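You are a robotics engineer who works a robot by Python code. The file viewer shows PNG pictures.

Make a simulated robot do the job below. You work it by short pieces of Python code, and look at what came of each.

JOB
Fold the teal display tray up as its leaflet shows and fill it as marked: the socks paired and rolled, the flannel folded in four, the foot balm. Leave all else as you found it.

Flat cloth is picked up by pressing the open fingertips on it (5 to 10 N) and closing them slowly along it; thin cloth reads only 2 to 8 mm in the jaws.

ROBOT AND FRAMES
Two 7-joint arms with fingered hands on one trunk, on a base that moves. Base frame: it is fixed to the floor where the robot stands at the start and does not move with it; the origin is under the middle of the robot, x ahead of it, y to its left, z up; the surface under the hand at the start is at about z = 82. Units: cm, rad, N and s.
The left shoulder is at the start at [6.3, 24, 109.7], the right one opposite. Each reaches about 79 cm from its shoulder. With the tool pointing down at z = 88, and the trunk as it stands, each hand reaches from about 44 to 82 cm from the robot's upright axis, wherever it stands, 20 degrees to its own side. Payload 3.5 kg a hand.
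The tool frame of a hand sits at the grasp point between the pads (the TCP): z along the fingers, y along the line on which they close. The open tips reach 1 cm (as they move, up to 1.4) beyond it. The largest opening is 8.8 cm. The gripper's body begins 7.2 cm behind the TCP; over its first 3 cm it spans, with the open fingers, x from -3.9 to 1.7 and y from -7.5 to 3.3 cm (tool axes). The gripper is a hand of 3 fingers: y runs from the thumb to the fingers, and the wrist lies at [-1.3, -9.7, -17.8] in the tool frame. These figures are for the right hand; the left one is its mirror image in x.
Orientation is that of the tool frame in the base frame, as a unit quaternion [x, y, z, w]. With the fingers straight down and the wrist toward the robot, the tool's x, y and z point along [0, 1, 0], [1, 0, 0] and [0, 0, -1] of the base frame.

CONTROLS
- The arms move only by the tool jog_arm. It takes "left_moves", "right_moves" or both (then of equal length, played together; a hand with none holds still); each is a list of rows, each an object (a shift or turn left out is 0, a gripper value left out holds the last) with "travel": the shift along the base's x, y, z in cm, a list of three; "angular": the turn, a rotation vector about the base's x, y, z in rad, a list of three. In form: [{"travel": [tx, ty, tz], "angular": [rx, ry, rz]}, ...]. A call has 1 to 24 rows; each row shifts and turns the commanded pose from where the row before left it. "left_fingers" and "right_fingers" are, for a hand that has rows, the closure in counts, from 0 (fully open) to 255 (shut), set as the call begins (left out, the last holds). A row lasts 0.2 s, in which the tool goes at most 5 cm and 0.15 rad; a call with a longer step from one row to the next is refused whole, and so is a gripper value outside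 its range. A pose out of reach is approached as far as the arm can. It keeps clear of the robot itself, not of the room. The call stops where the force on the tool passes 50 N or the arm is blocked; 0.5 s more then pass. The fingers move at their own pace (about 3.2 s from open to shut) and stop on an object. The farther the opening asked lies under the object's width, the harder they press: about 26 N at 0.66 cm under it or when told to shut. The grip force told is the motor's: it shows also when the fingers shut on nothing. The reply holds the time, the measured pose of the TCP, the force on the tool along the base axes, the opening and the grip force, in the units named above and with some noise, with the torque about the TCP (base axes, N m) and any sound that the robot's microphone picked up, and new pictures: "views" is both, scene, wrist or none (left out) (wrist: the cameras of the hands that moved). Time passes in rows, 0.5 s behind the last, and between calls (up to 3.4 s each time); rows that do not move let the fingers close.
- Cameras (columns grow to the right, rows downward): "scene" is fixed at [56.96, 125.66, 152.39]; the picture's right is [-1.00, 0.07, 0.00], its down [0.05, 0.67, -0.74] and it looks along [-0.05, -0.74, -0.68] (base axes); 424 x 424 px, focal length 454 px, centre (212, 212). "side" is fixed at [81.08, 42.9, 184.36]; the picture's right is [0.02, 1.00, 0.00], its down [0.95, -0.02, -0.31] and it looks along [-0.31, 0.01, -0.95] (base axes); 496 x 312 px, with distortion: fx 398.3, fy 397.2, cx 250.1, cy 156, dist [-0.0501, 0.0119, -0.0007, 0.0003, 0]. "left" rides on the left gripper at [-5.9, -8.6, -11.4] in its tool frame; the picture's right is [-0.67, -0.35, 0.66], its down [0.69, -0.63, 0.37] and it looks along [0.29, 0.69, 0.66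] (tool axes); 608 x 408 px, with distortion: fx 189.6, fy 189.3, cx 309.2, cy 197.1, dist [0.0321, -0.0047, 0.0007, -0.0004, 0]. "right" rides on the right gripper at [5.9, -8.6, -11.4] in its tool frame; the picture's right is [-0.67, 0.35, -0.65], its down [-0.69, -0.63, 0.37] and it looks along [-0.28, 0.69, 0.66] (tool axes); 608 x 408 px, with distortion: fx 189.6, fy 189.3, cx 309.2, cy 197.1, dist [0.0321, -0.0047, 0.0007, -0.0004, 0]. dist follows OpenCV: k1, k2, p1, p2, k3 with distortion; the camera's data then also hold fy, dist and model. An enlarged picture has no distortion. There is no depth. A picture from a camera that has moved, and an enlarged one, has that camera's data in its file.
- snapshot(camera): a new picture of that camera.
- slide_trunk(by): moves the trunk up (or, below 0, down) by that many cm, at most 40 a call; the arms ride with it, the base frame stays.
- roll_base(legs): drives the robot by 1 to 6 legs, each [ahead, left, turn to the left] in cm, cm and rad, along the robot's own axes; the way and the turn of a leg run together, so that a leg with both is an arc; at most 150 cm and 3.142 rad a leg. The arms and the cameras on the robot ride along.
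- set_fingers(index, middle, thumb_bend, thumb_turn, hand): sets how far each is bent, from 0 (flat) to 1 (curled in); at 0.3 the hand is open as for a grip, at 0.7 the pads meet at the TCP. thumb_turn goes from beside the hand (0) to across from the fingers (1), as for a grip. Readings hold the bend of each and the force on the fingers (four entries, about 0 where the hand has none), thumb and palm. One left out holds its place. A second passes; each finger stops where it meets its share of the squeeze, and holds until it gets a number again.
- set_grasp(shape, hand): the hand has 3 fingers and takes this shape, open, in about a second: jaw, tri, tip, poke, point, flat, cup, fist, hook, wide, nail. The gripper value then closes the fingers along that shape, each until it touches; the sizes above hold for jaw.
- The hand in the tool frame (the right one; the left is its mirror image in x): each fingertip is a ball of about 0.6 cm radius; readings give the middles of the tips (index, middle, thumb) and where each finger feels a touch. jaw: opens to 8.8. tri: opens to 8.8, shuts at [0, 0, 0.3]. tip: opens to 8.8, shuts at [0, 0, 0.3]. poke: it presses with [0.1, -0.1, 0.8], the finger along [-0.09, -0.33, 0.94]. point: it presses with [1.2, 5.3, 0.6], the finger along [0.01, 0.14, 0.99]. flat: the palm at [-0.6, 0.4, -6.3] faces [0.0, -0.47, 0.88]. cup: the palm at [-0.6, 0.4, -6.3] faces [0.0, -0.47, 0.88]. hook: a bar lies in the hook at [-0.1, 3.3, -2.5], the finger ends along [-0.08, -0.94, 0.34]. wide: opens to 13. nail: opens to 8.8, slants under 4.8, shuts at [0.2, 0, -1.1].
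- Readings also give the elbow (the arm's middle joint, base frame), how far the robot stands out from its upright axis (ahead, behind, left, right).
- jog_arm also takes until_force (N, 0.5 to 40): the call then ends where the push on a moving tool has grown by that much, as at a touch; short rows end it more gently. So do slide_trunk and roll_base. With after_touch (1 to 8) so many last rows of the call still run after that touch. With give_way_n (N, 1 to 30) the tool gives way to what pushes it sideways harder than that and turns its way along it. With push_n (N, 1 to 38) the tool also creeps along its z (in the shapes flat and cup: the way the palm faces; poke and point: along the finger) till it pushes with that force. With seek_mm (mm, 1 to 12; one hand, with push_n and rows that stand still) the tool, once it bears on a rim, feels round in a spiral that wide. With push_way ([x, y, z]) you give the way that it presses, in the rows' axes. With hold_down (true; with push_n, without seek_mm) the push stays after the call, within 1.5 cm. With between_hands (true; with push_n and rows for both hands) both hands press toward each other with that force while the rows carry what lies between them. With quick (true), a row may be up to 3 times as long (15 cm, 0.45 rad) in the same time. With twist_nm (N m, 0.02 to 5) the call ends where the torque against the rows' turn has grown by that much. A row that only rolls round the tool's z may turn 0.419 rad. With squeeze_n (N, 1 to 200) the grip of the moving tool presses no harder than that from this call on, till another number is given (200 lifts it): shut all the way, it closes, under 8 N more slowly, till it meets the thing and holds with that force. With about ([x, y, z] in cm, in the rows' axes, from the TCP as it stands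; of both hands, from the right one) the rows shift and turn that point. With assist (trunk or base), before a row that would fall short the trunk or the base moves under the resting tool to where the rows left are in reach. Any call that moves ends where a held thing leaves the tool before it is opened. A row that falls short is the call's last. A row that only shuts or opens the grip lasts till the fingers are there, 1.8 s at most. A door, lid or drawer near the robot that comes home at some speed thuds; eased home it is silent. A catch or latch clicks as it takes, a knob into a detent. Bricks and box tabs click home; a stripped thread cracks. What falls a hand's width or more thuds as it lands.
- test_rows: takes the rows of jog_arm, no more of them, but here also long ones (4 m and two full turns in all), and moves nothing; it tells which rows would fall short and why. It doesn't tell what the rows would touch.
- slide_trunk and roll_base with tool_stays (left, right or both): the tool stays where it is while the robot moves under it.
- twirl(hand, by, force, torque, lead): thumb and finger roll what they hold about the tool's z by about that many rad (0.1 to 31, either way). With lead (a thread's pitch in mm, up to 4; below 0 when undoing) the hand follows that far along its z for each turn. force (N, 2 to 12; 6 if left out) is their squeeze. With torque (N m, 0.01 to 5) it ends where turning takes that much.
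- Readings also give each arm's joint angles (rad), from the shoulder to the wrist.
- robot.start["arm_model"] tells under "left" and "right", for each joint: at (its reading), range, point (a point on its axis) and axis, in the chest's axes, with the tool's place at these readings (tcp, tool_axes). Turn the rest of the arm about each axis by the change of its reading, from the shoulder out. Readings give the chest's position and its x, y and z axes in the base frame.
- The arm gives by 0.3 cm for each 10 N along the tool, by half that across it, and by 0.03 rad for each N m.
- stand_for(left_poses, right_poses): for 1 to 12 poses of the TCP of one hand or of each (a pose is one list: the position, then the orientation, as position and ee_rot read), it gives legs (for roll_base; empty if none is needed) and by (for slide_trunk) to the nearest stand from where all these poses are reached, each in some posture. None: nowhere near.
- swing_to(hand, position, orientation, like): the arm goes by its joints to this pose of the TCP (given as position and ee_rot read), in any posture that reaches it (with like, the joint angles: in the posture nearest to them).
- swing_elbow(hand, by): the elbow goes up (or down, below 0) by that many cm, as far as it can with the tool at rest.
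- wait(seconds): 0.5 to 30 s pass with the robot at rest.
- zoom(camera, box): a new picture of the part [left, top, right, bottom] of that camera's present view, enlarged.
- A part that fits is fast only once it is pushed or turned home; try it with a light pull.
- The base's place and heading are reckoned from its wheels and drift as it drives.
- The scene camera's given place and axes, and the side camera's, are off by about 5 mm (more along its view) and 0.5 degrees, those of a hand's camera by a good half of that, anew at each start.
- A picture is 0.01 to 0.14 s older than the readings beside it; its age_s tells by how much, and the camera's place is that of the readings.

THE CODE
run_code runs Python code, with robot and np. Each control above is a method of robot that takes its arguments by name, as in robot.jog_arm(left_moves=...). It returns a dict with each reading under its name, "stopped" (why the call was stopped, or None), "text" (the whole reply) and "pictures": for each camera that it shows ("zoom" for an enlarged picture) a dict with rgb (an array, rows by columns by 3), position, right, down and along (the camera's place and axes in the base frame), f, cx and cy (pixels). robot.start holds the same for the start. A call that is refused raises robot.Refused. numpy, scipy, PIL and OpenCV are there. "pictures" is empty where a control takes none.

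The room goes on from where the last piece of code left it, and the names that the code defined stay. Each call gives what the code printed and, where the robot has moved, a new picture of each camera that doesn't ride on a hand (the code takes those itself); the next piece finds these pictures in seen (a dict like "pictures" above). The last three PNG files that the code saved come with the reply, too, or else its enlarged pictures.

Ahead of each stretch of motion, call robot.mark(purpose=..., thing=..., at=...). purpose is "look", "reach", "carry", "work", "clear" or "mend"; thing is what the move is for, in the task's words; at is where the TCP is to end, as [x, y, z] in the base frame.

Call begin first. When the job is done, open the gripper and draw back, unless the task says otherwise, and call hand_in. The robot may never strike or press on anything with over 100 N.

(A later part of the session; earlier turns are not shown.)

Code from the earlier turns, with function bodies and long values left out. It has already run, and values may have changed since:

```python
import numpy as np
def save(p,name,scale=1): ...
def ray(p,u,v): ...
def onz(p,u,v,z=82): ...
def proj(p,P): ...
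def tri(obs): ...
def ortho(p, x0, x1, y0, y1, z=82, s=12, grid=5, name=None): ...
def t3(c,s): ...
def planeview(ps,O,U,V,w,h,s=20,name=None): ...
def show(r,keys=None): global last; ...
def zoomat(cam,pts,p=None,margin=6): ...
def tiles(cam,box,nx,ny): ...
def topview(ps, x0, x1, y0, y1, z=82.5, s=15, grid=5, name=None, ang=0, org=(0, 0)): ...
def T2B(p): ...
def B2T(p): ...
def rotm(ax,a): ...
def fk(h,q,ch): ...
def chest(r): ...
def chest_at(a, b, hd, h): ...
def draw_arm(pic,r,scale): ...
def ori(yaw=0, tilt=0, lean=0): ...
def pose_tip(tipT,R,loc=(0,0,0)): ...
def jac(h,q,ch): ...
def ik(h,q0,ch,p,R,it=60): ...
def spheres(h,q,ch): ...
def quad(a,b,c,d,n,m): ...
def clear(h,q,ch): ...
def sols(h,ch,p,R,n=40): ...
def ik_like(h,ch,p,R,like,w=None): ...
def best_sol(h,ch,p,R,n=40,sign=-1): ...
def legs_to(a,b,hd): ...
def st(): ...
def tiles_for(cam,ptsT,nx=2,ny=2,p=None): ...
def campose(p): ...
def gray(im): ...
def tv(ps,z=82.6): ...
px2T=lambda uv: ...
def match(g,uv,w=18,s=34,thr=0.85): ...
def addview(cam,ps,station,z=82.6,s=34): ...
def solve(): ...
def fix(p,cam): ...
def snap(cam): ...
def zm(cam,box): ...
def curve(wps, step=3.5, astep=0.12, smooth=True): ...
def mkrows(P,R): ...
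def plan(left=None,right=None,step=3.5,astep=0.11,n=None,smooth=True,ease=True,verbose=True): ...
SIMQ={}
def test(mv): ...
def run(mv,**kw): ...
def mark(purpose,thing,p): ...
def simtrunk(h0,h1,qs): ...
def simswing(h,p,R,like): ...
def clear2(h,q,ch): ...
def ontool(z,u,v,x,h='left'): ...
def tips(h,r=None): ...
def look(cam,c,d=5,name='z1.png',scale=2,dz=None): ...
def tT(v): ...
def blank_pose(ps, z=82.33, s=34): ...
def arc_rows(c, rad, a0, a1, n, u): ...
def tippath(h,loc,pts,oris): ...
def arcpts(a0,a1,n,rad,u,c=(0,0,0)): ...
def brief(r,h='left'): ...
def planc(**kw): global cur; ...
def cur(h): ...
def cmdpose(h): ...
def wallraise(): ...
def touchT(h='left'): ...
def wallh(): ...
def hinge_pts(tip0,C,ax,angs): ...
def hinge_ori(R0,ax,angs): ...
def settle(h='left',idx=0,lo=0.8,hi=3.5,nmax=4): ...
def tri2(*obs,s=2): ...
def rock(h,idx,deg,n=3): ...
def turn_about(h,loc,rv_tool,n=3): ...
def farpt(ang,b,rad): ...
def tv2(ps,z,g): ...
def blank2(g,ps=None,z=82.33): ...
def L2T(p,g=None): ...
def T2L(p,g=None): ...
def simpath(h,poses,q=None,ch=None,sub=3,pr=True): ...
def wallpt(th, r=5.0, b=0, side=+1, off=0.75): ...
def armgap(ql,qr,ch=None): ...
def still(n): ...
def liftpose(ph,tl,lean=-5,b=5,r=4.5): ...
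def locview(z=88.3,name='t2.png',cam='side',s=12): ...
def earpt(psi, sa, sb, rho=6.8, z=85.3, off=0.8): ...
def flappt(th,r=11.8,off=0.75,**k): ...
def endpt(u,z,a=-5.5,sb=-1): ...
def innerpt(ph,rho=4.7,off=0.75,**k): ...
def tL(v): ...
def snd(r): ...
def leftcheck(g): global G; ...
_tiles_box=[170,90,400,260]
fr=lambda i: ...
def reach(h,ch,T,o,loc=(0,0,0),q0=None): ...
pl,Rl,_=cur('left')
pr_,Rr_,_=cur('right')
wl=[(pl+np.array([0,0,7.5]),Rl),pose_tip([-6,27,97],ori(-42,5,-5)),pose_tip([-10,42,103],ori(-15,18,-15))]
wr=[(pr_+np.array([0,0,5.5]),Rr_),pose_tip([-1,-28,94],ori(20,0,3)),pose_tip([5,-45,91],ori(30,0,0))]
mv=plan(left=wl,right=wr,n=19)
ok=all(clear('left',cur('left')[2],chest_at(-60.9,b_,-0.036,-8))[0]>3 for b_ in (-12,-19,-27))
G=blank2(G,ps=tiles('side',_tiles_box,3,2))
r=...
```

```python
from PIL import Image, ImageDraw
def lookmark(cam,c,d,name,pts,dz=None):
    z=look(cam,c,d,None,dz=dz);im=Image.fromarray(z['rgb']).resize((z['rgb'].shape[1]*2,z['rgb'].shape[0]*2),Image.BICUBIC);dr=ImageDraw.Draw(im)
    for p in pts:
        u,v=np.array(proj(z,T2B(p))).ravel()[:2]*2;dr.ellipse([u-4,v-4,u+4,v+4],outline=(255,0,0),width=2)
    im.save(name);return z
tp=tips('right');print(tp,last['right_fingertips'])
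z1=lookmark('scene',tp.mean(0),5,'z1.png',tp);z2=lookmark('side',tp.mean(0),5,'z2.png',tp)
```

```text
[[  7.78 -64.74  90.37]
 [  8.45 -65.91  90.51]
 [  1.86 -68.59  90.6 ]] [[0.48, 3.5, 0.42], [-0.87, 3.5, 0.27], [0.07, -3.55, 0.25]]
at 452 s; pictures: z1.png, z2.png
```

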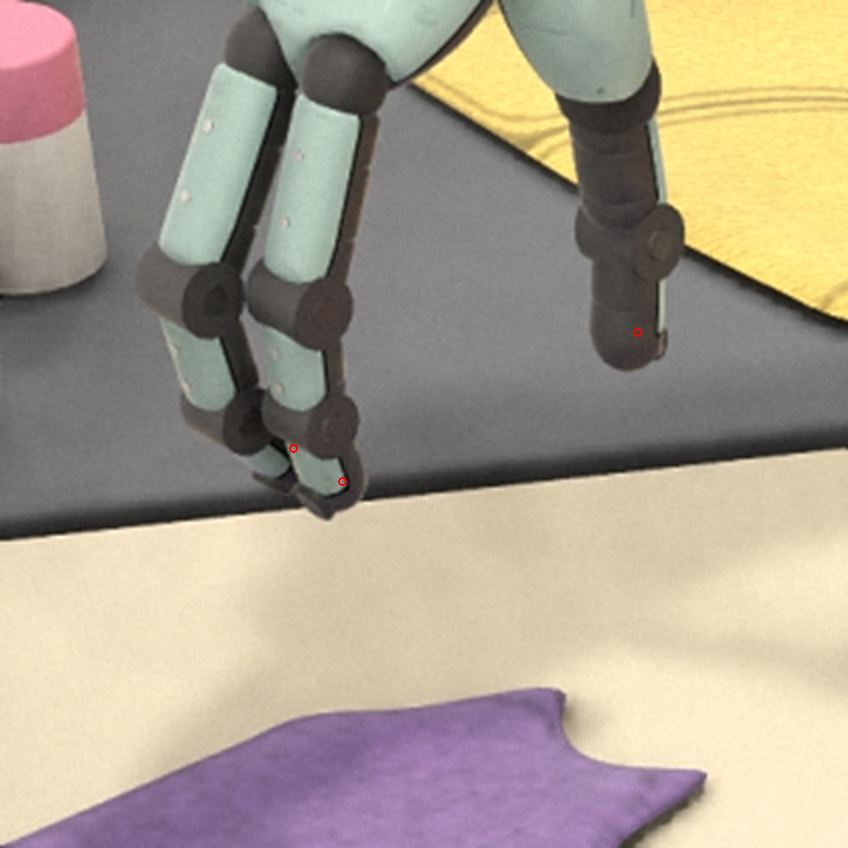

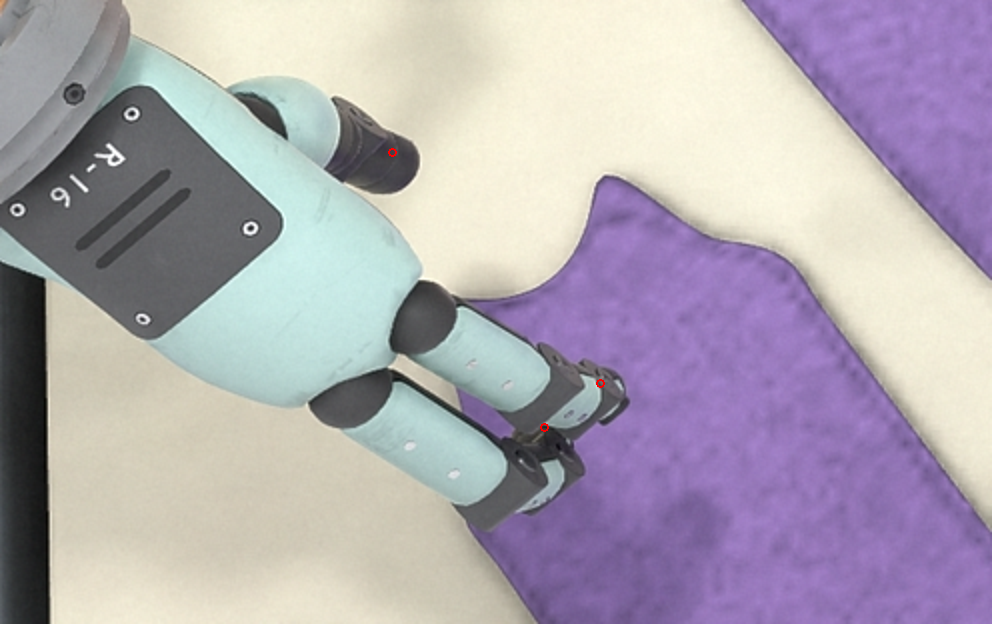

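```python
Rt=ori(30,0,0)
tg=pose_tip([6.95,-67.25,84.0],Rt)
mv=plan(right=[tg],n=7)
mark('reach','socks',T2B([6.95,-67.25,83.1]))
r=robot.jog_arm(**mv,right_fingers=120);brief(r,'right')
r=robot.jog_arm(right_moves=[{'travel':[0,0,-0.2]}]*7,until_force=5);brief(r,'right');print(B2T(cur('right')[0]))
r=robot.jog_arm(right_moves=still(14),right_fingers=255,push_n=6);brief(r,'right');print(B2T(cur('right')[0]),last['right_fingertips'],last['right_grip_width'])
z1=look('scene',[7,-67,85],6,'z1.png');w=snap('right');save(w,'w.png',2)
```

```text
sim right 7 rows; worst (4.9, 'palm', 'table', 7) margin 0.77 err 0.02 q [ 1.35  1.22 -0.73  1.13  2.02 -1.33 -0.05] elb [-29.42 -74.52  98.2 ]
t 454.2 None tip [  9.2  -65.31  83.59] [  4.33 -68.65  83.74] F [-0.28  0.58 -2.5 ] ff [0.0, 0.0, 0.1, 0.1, 0.0, 0.1] touch None ft [0.5, 2.91, 0.4] otherF [-0.79  1.51 -1.3 ] []
t 456.2 stopped in row 7 (right hand): the force on the tool changed by as much as was asked; the commanded pose now lies on the row's line, as far along as the tool got tip [  9.17 -65.23  82.8 ] [  4.33 -68.6   82.87] F [-0.08  1.45  0.2 ] ff [0.0, 0.1, 0.0, 0.0, 0.0, 0.0] touch None ft [0.54, 2.89, 0.35] otherF [-1.39  1.13 -0.9 ] []
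[  6.92 -67.13  83.15]
t 461.3 None tip [  6.83 -66.56  82.95] [  6.25 -67.47  82.87] F [-2.42  0.65  6.  ] ff [0.0, 0.0, 0.1, 0.0, 0.0, 0.1] touch None ft [0.48, 0.18, 0.21] otherF [-1.    1.04 -0.6 ] []
[  6.91 -67.07  83.16] [[0.48, 0.18, 0.21], [-0.99, 0.27, 0.41], [-0.03, -0.77, 0.29]] 0.0
at 461 s; pictures: scene, side, z1.png, w.png
```

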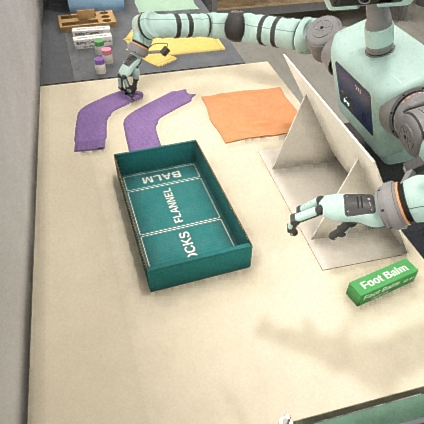

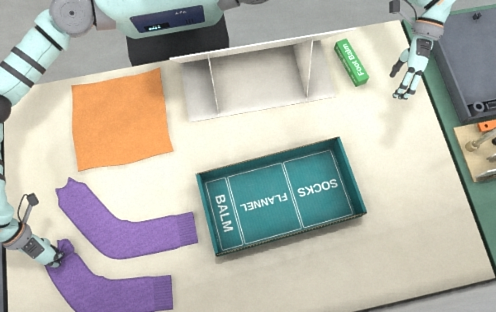

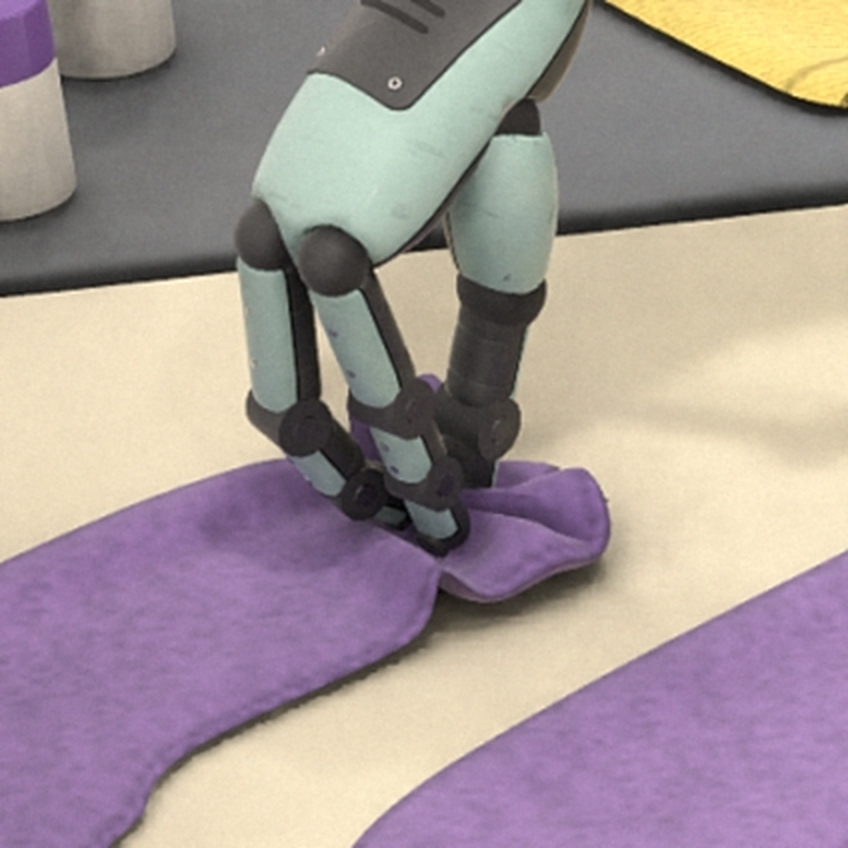

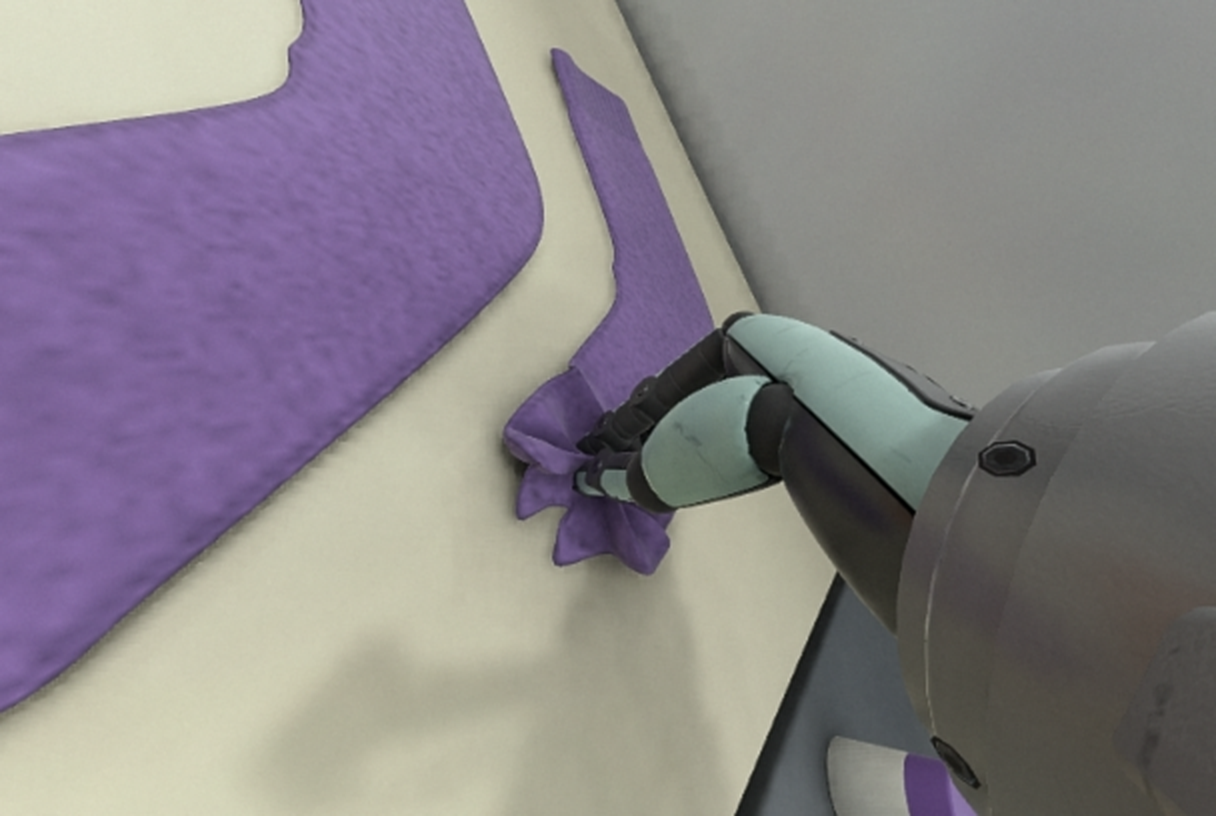

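```python
wr=[pose_tip([8.5,-66,88],ori(30,2,0)),pose_tip([13,-61,97],ori(33,12,-3)),pose_tip([16,-54,106],ori(36,24,-8)),pose_tip([16,-46.5,114],ori(40,34,-12))]
mv=plan(right=wr,n=16)
mark('carry','socks',T2B([-8,-62.5,84]))
r=robot.jog_arm(**mv);brief(r,'right');st()
z1=look('scene',[15,-47,98],14,'z1.png',dz=17);w=snap('right');save(w,'w.png',2)
```

```text
sim right 16 rows; worst (5.6, 'palm', 'table', 1) margin 0.84 err 0.00 q [ 1.88  0.92 -0.68  1.02  1.72 -1.09  0.04] elb [-22.11 -64.25 107.36]
t 465.0 None tip [ 16.13 -45.85 113.34] [ 15.77 -46.9  112.97] F [ 1.11 -0.56 -2.9 ] ff [0.0, 0.0, 0.0, 0.0, 0.0, 0.0] touch None ft [0.56, 0.23, 0.4] otherF [-0.39  1.01 -0.7 ] []
 robot T [-61.16 -27.13] -0.038 trunk [-10.0, 35.5]
  left T [ -9.94  20.46 102.76] q [ 0.13  1.5   0.88  1.56  2.4  -1.61  0.35] elbT [-45.18  26.55  99.  ] (6.8, 'cam', 'stand')
  right T [ 16.07 -46.51 113.63] q [ 1.87  0.93 -0.67  1.04  1.72 -1.09  0.04] elbT [-22.14 -64.31 107.1 ] (14.8, 'upper', 'table')
at 466 s; pictures: scene, side, z1.png, w.png
```

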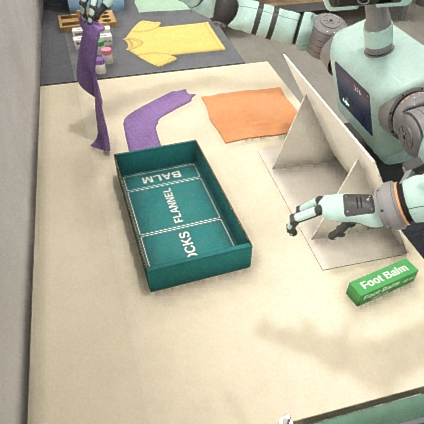

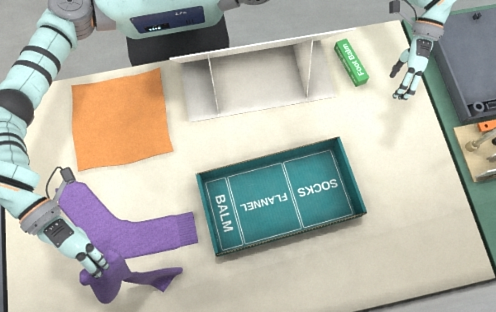

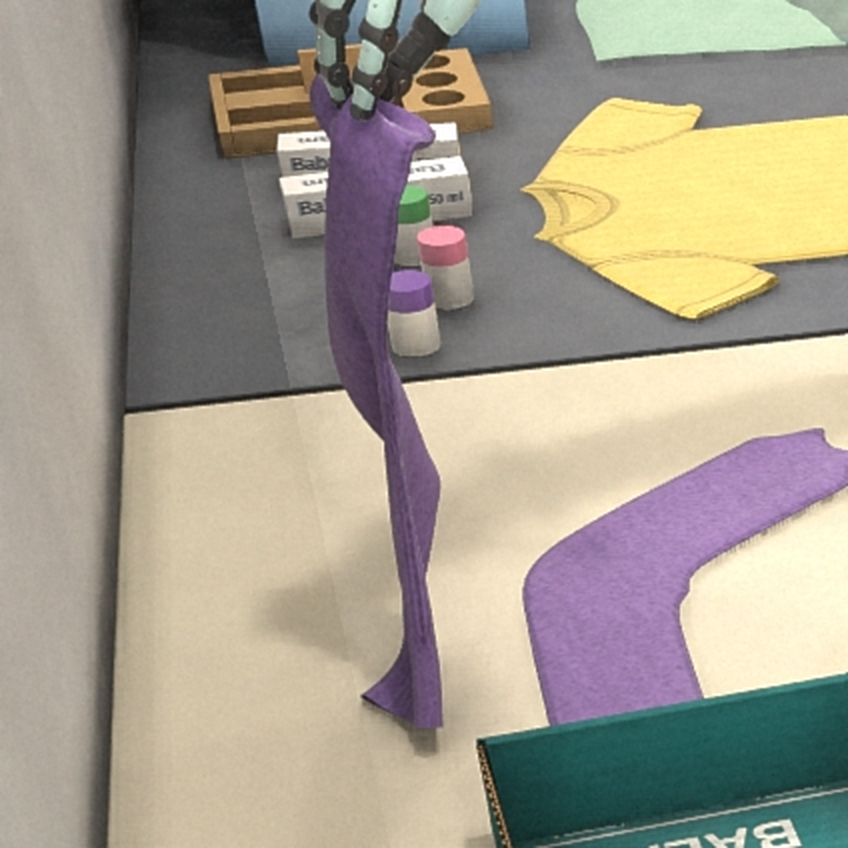

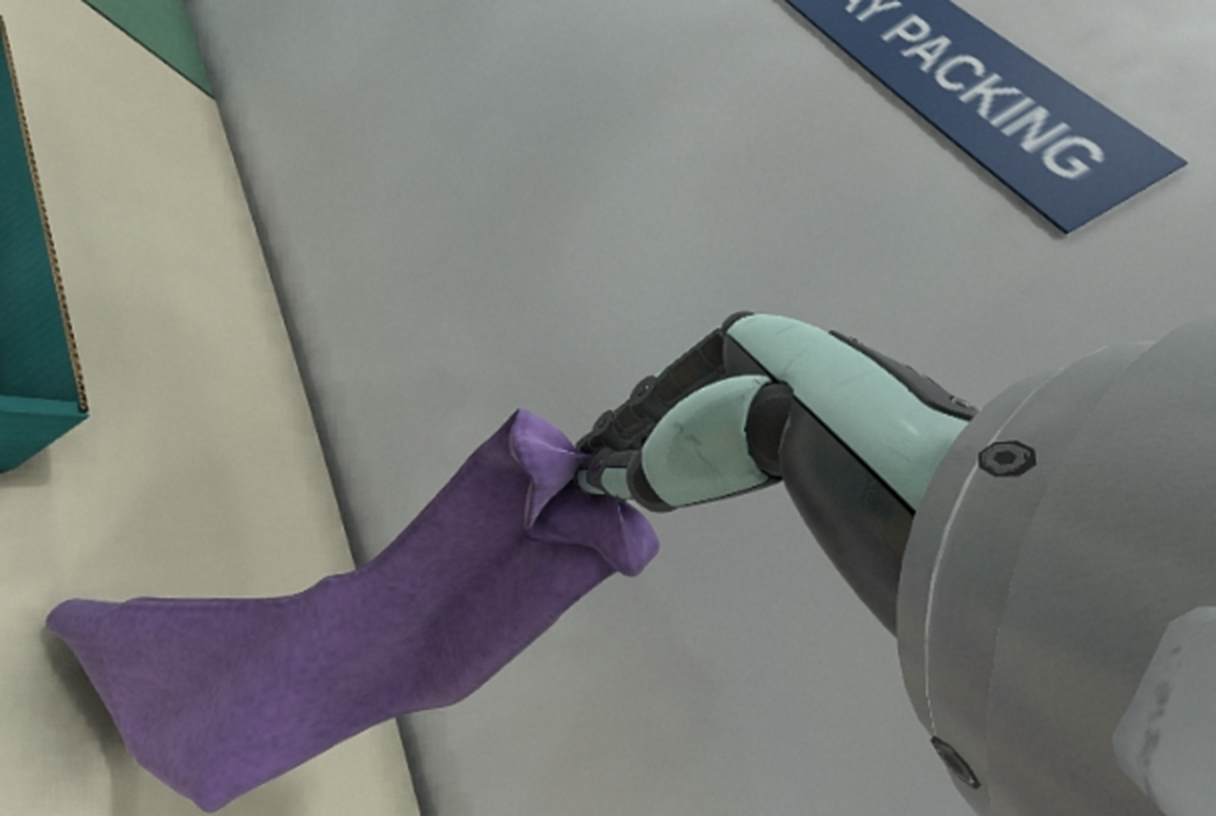

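```python
z1=look('scene',[16,-42,89],8,'z1.png',dz=8);z2=zm('side',[70,235,200,312]);save(z2,'z2.png',2)
```

```text
at 467 s; pictures: z1.png, z2.png
```

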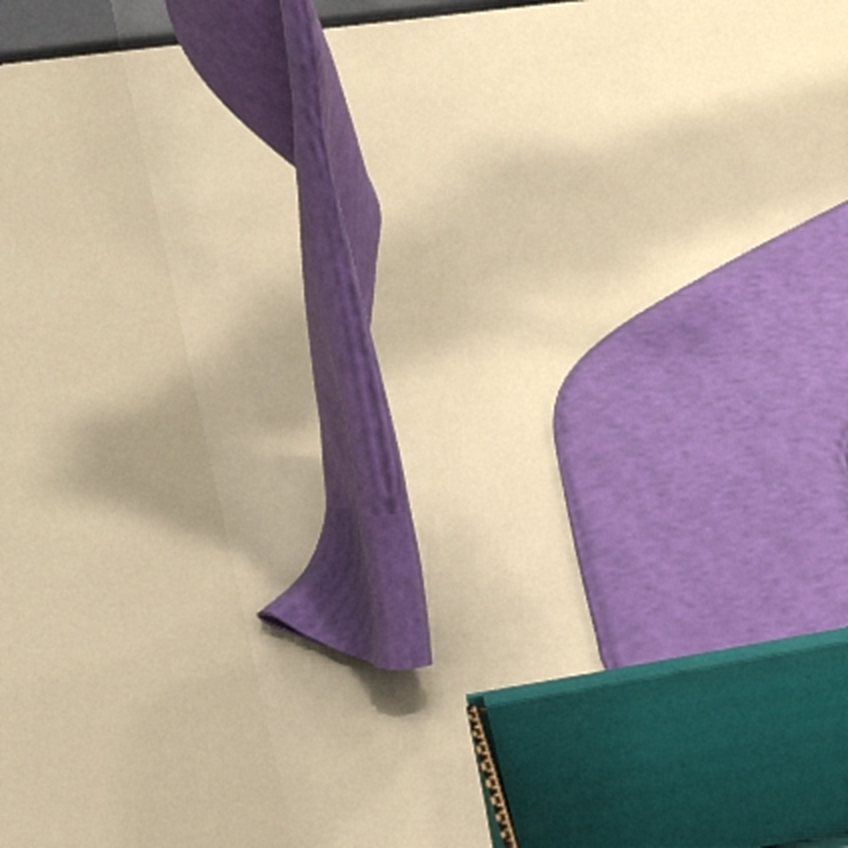

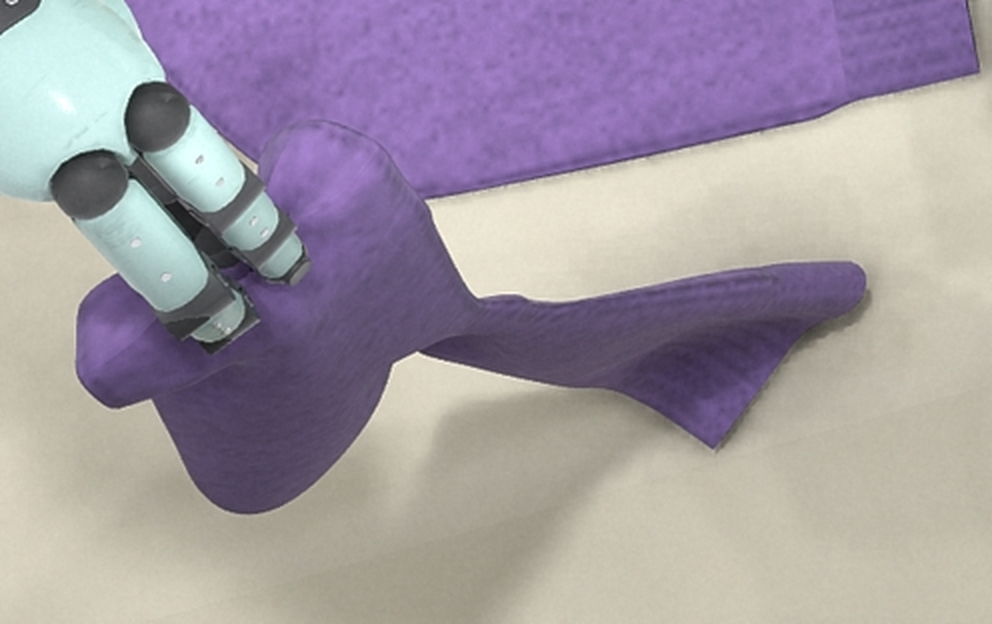

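```python
for nm,a_,b_ in [('outer',(259,615),(718,450)),('inner',(431,663),(865,275))]:
    print(nm,tri2((z1,*a_),(z2,*b_)))
wr=[pose_tip([15,-44,117.8],ori(48,34,-16)),pose_tip([9.5,-37.5,119.2],ori(75,22,-30))]
mv=plan(right=wr,n=12)
r=robot.jog_arm(right_moves=mv['right_moves']+still(4));brief(r,'right')
z1=look('scene',[9,-37,94],10,'z1.png',dz=13);z2=zm('side',[90,190,230,290]);save(z2,'z2.png',2);w=snap('right');save(w,'w.png',2)
```

```text
outer (array([ 21.94, -43.22,  82.45]), [0.08, 0.08])
inner (array([ 17.57, -37.4 ,  83.75]), [0.29, 0.29])
 sim right 12 rows; worst (14.9, 'upper', 'table', 1) margin 0.85 err 0.02 q [ 2.06  0.8  -0.62  0.97  2.01 -1.44 -0.33] elb [-21.14 -59.64 111.34]
t 471.1 None tip [  9.19 -37.04 118.75] [  9.48 -38.04 118.79] F [-0.46  1.13 -2.1 ] ff [0.0, 0.1, 0.0, 0.0, 0.1, 0.1] touch None ft [0.65, 0.22, 0.28] otherF [-0.1   0.94 -1.  ] []
at 472 s; pictures: scene, side, z1.png, z2.png, w.png
```

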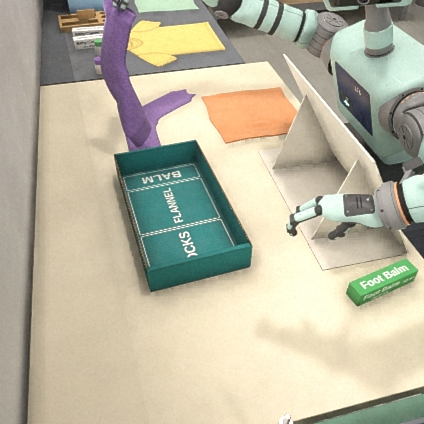

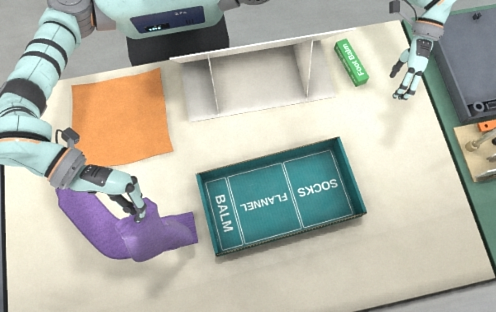

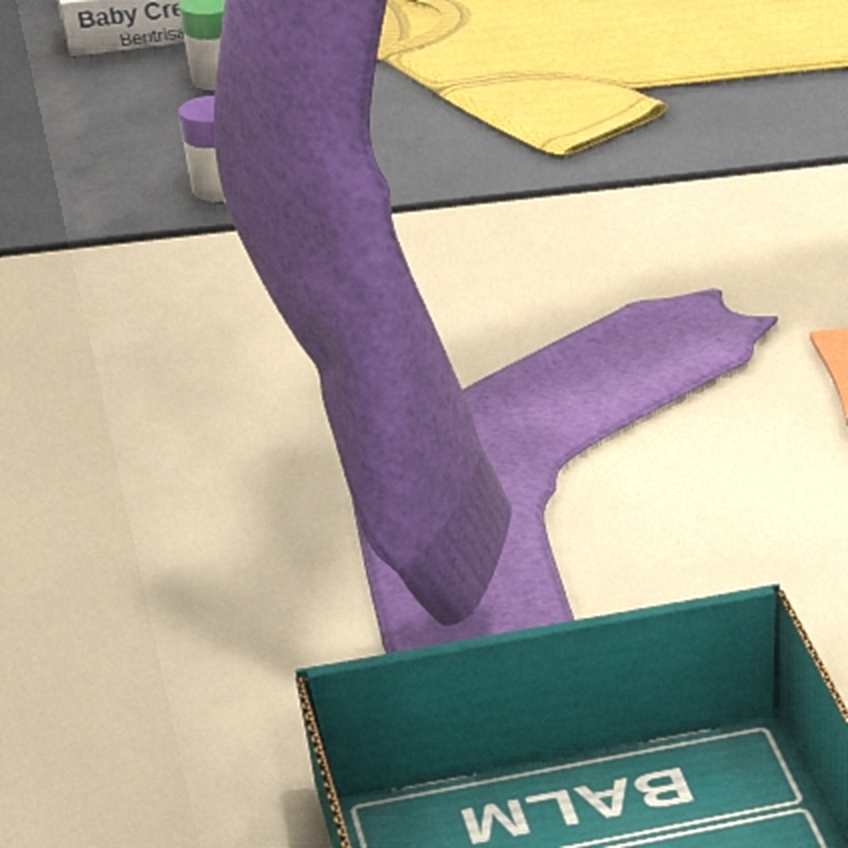

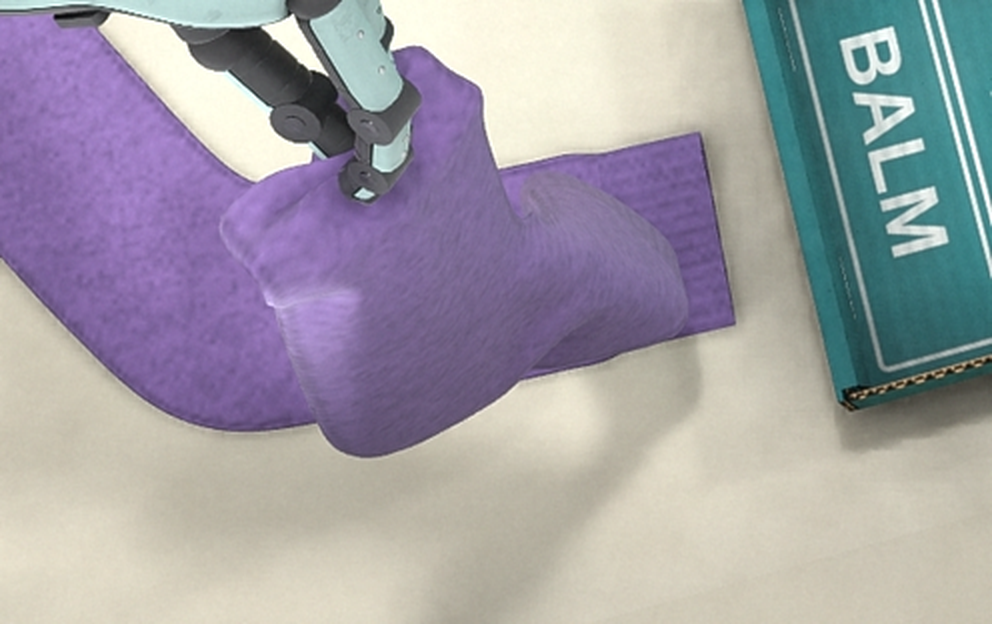

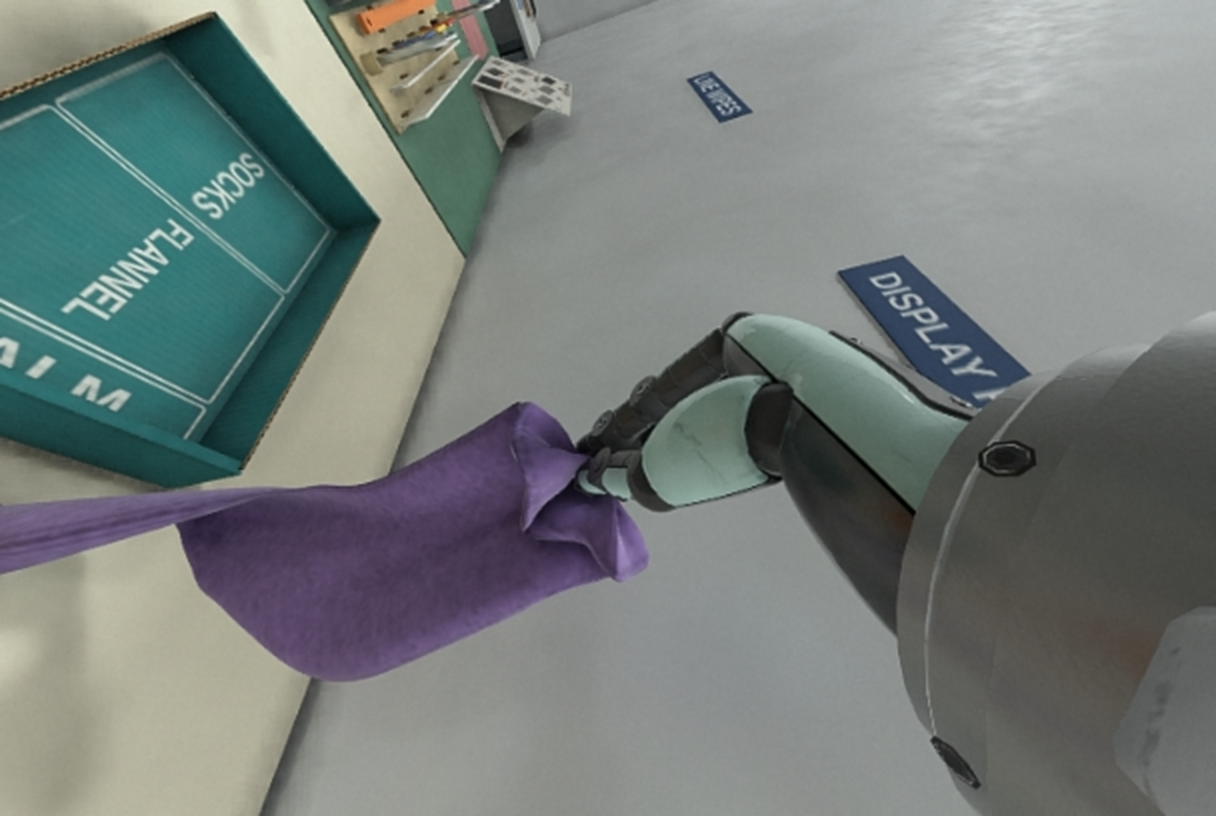

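```python
for nm,a_,b_ in [('inner',(510,512),(532,177)),('low',(455,624),(686,320)),('low2',(470,615),(683,280)),('heel',(217,150),(365,456))]:
    print(nm,tri2((z1,*a_),(z2,*b_)))
z1=look('scene',[9,-36,87],5,'z1.png',dz=5);z2=look('side',[9,-36,87],5,'z2.png',dz=3)
```

```text
inner (array([  5.72, -38.76,  88.12]), [0.28, 0.28])
low (array([ 10.73, -34.2 ,  85.63]), [1.25, 1.25])
low2 (array([  9.65, -33.96,  86.17]), [0.84, 0.84])
heel (array([ 16.01, -42.64, 104.43]), [0.19, 0.19])
at 473 s; pictures: z1.png, z2.png
```

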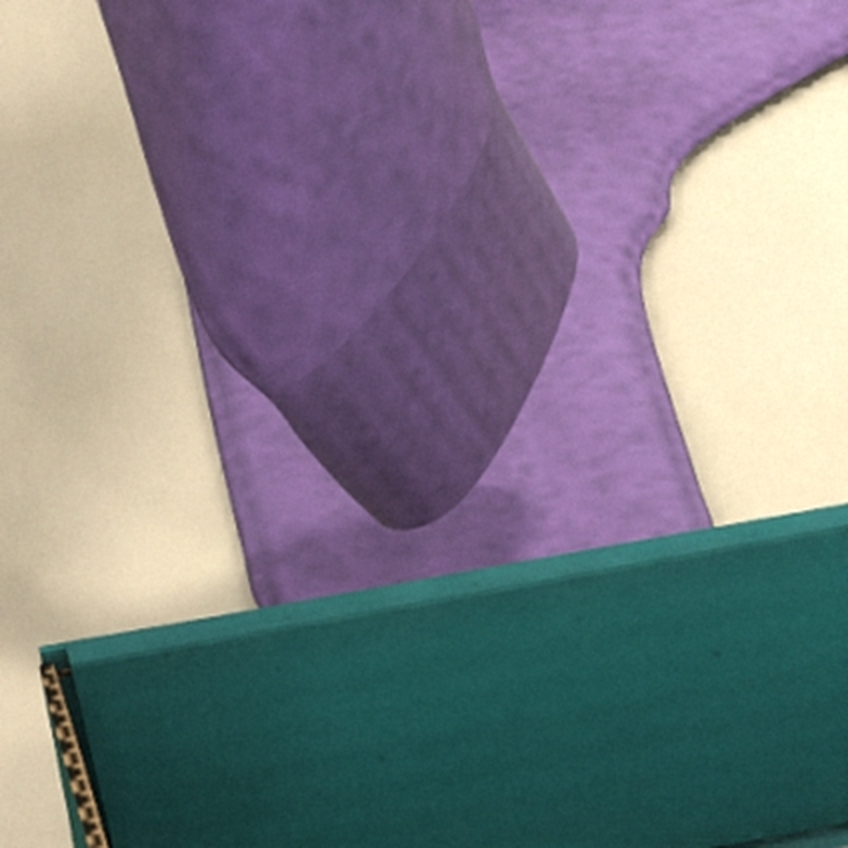

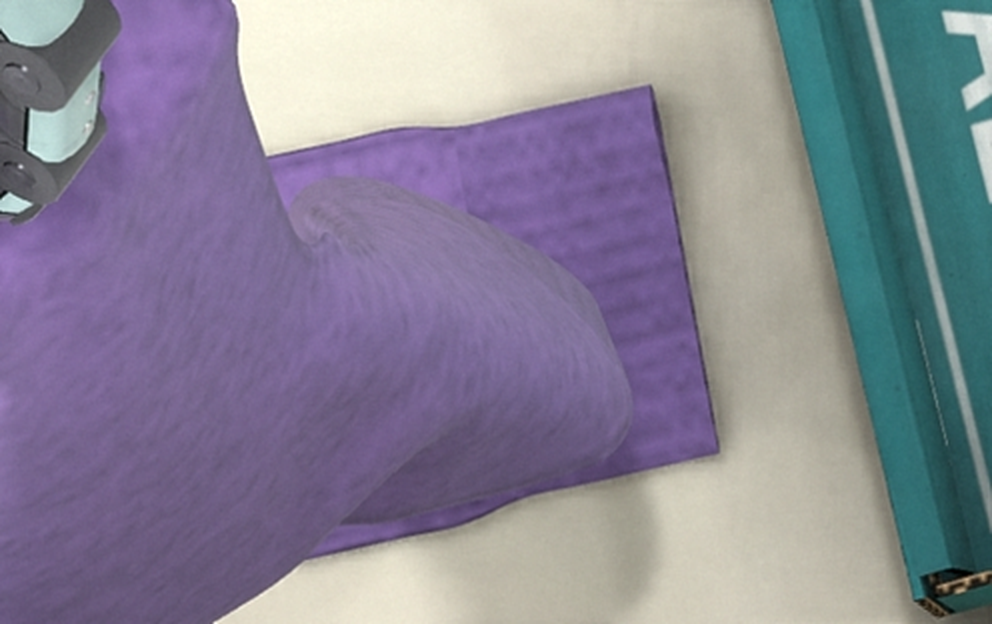

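```python
wr=[pose_tip([9.4,-36.2,117.6],ori(55,30,-20)),pose_tip([9.3,-37,115.8],ori(52,30,-18)),pose_tip([8.4,-42.3,113.0],ori(50,27,-16)),pose_tip([6.7,-49,107.8],ori(47,21,-12)),pose_tip([4,-55,101],ori(43,14,-8))]
mv=plan(right=wr,n=20)
r=robot.jog_arm(**mv);brief(r,'right')
z1=look('scene',[5,-47,88],13,'z1.png',dz=7);z2=zm('side',[50,165,215,275]);save(z2,'z2.png',2)
```

```text
sim right 20 rows; worst (13.9, 'upper', 'table', 19) margin 0.84 err 0.02 q [ 1.53  1.32 -0.65  1.54  2.03 -1.33  0.15] elb [-30.27 -74.97 103.52]
t 477.9 None tip [  3.76 -54.33 100.62] [  3.6  -55.36 100.55] F [ 0.59  0.79 -2.2 ] ff [0.0, 0.0, 0.0, 0.0, 0.0, 0.1] touch None ft [0.65, 0.22, 0.28] otherF [-0.22  1.28 -1.2 ] []
at 478 s; pictures: scene, side, z1.png, z2.png
```

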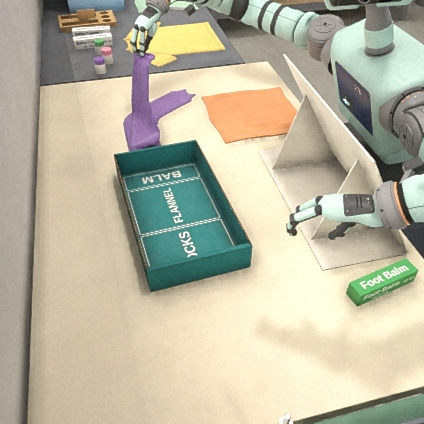

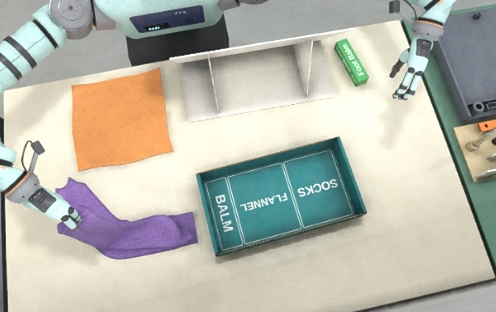

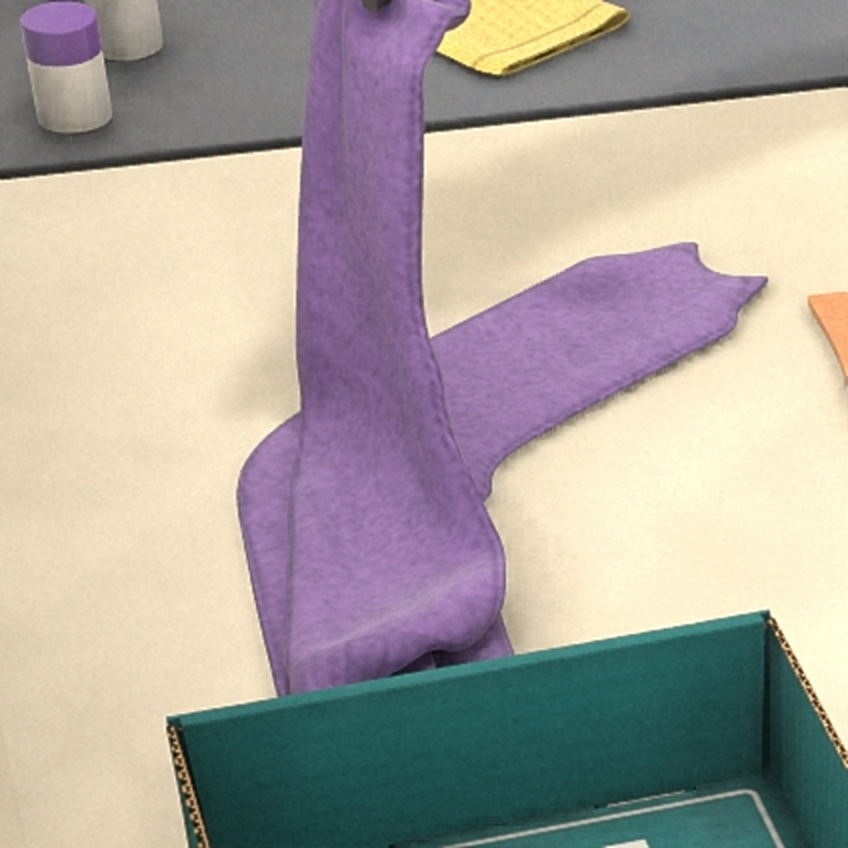

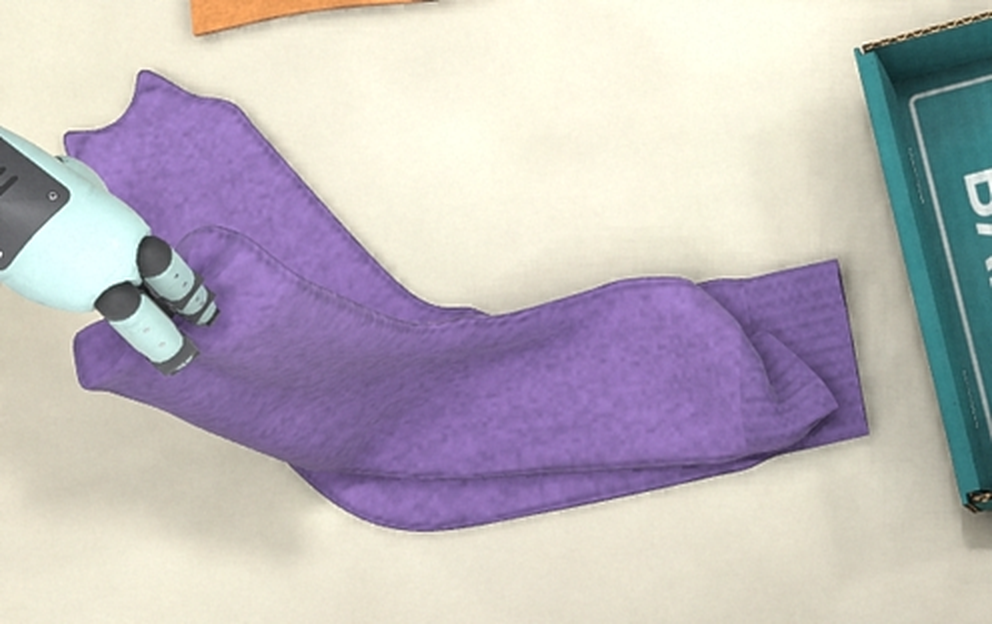

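```python
z1=look('scene',[8,-39,84],5,'z1.png',dz=2);z2=look('side',[8,-39,84],5,'z2.png',dz=2);w=snap('right');save(w,'w.png',2)
```

```text
at 478 s; pictures: z1.png, z2.png, w.png
```

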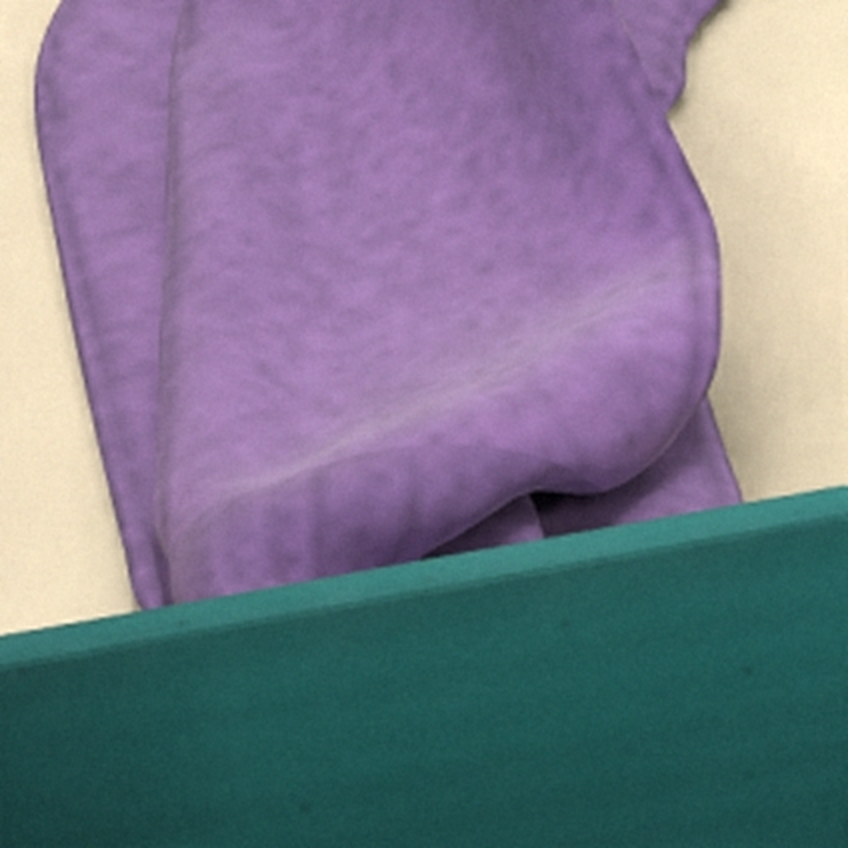

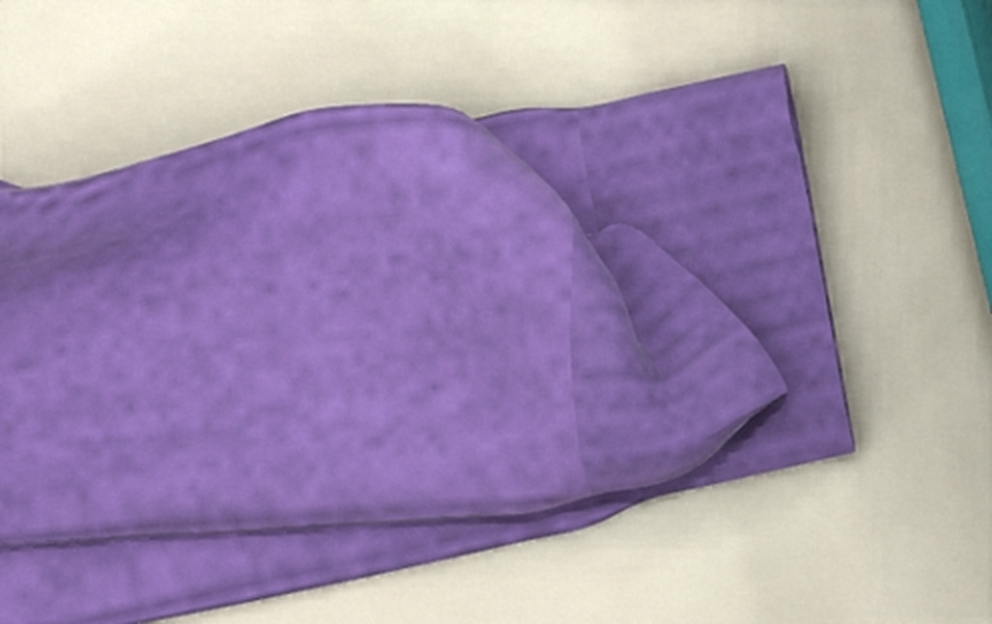

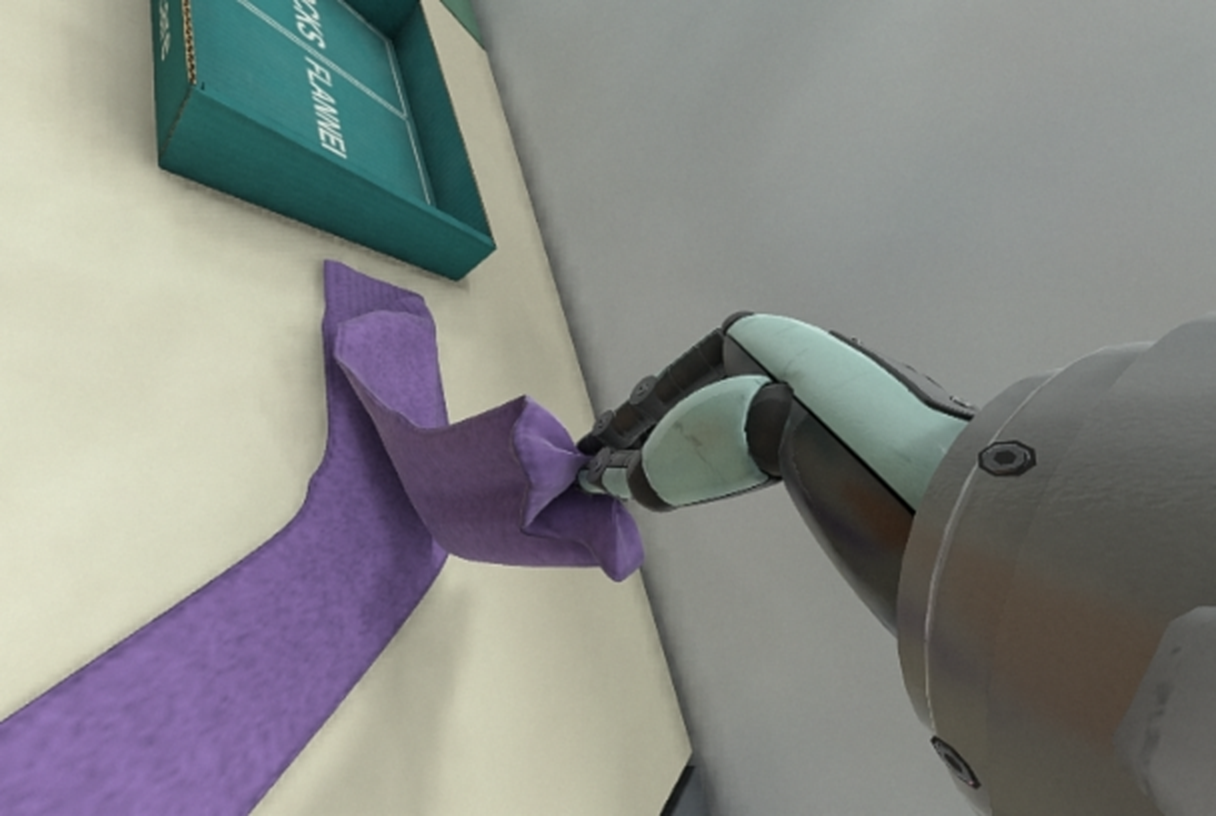

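```python
wr=[pose_tip([5.8,-48,108],ori(42,21,-10)),pose_tip([6.3,-38.8,114.6],ori(40,30,-12))]
mv=plan(right=wr,n=11)
mark('mend','socks',wr[-1][0])
r=robot.jog_arm(**mv);brief(r,'right')
z1=look('scene',[8,-38,88],7,'z1.png',dz=6);z2=look('side',[8,-38,86],7,'z2.png',dz=3);w=snap('right');save(w,'w.png',2)
```

```text
sim right 11 rows; worst (14.2, 'upper', 'table', 1) margin 0.85 err 0.02 q [ 1.92  1.03 -0.77  1.53  1.61 -1.26  0.61] elb [-23.72 -66.63 108.91]
t 480.8 None tip [  6.3  -38.09 114.42] [  6.11 -39.08 114.16] F [-0.5  -1.32 -2.6 ] ff [0.0, 0.1, 0.0, 0.1, 0.0, 0.0] touch None ft [0.65, 0.22, 0.28] otherF [-0.4   1.42 -1.3 ] []
at 482 s; pictures: scene, side, z1.png, z2.png, w.png
```

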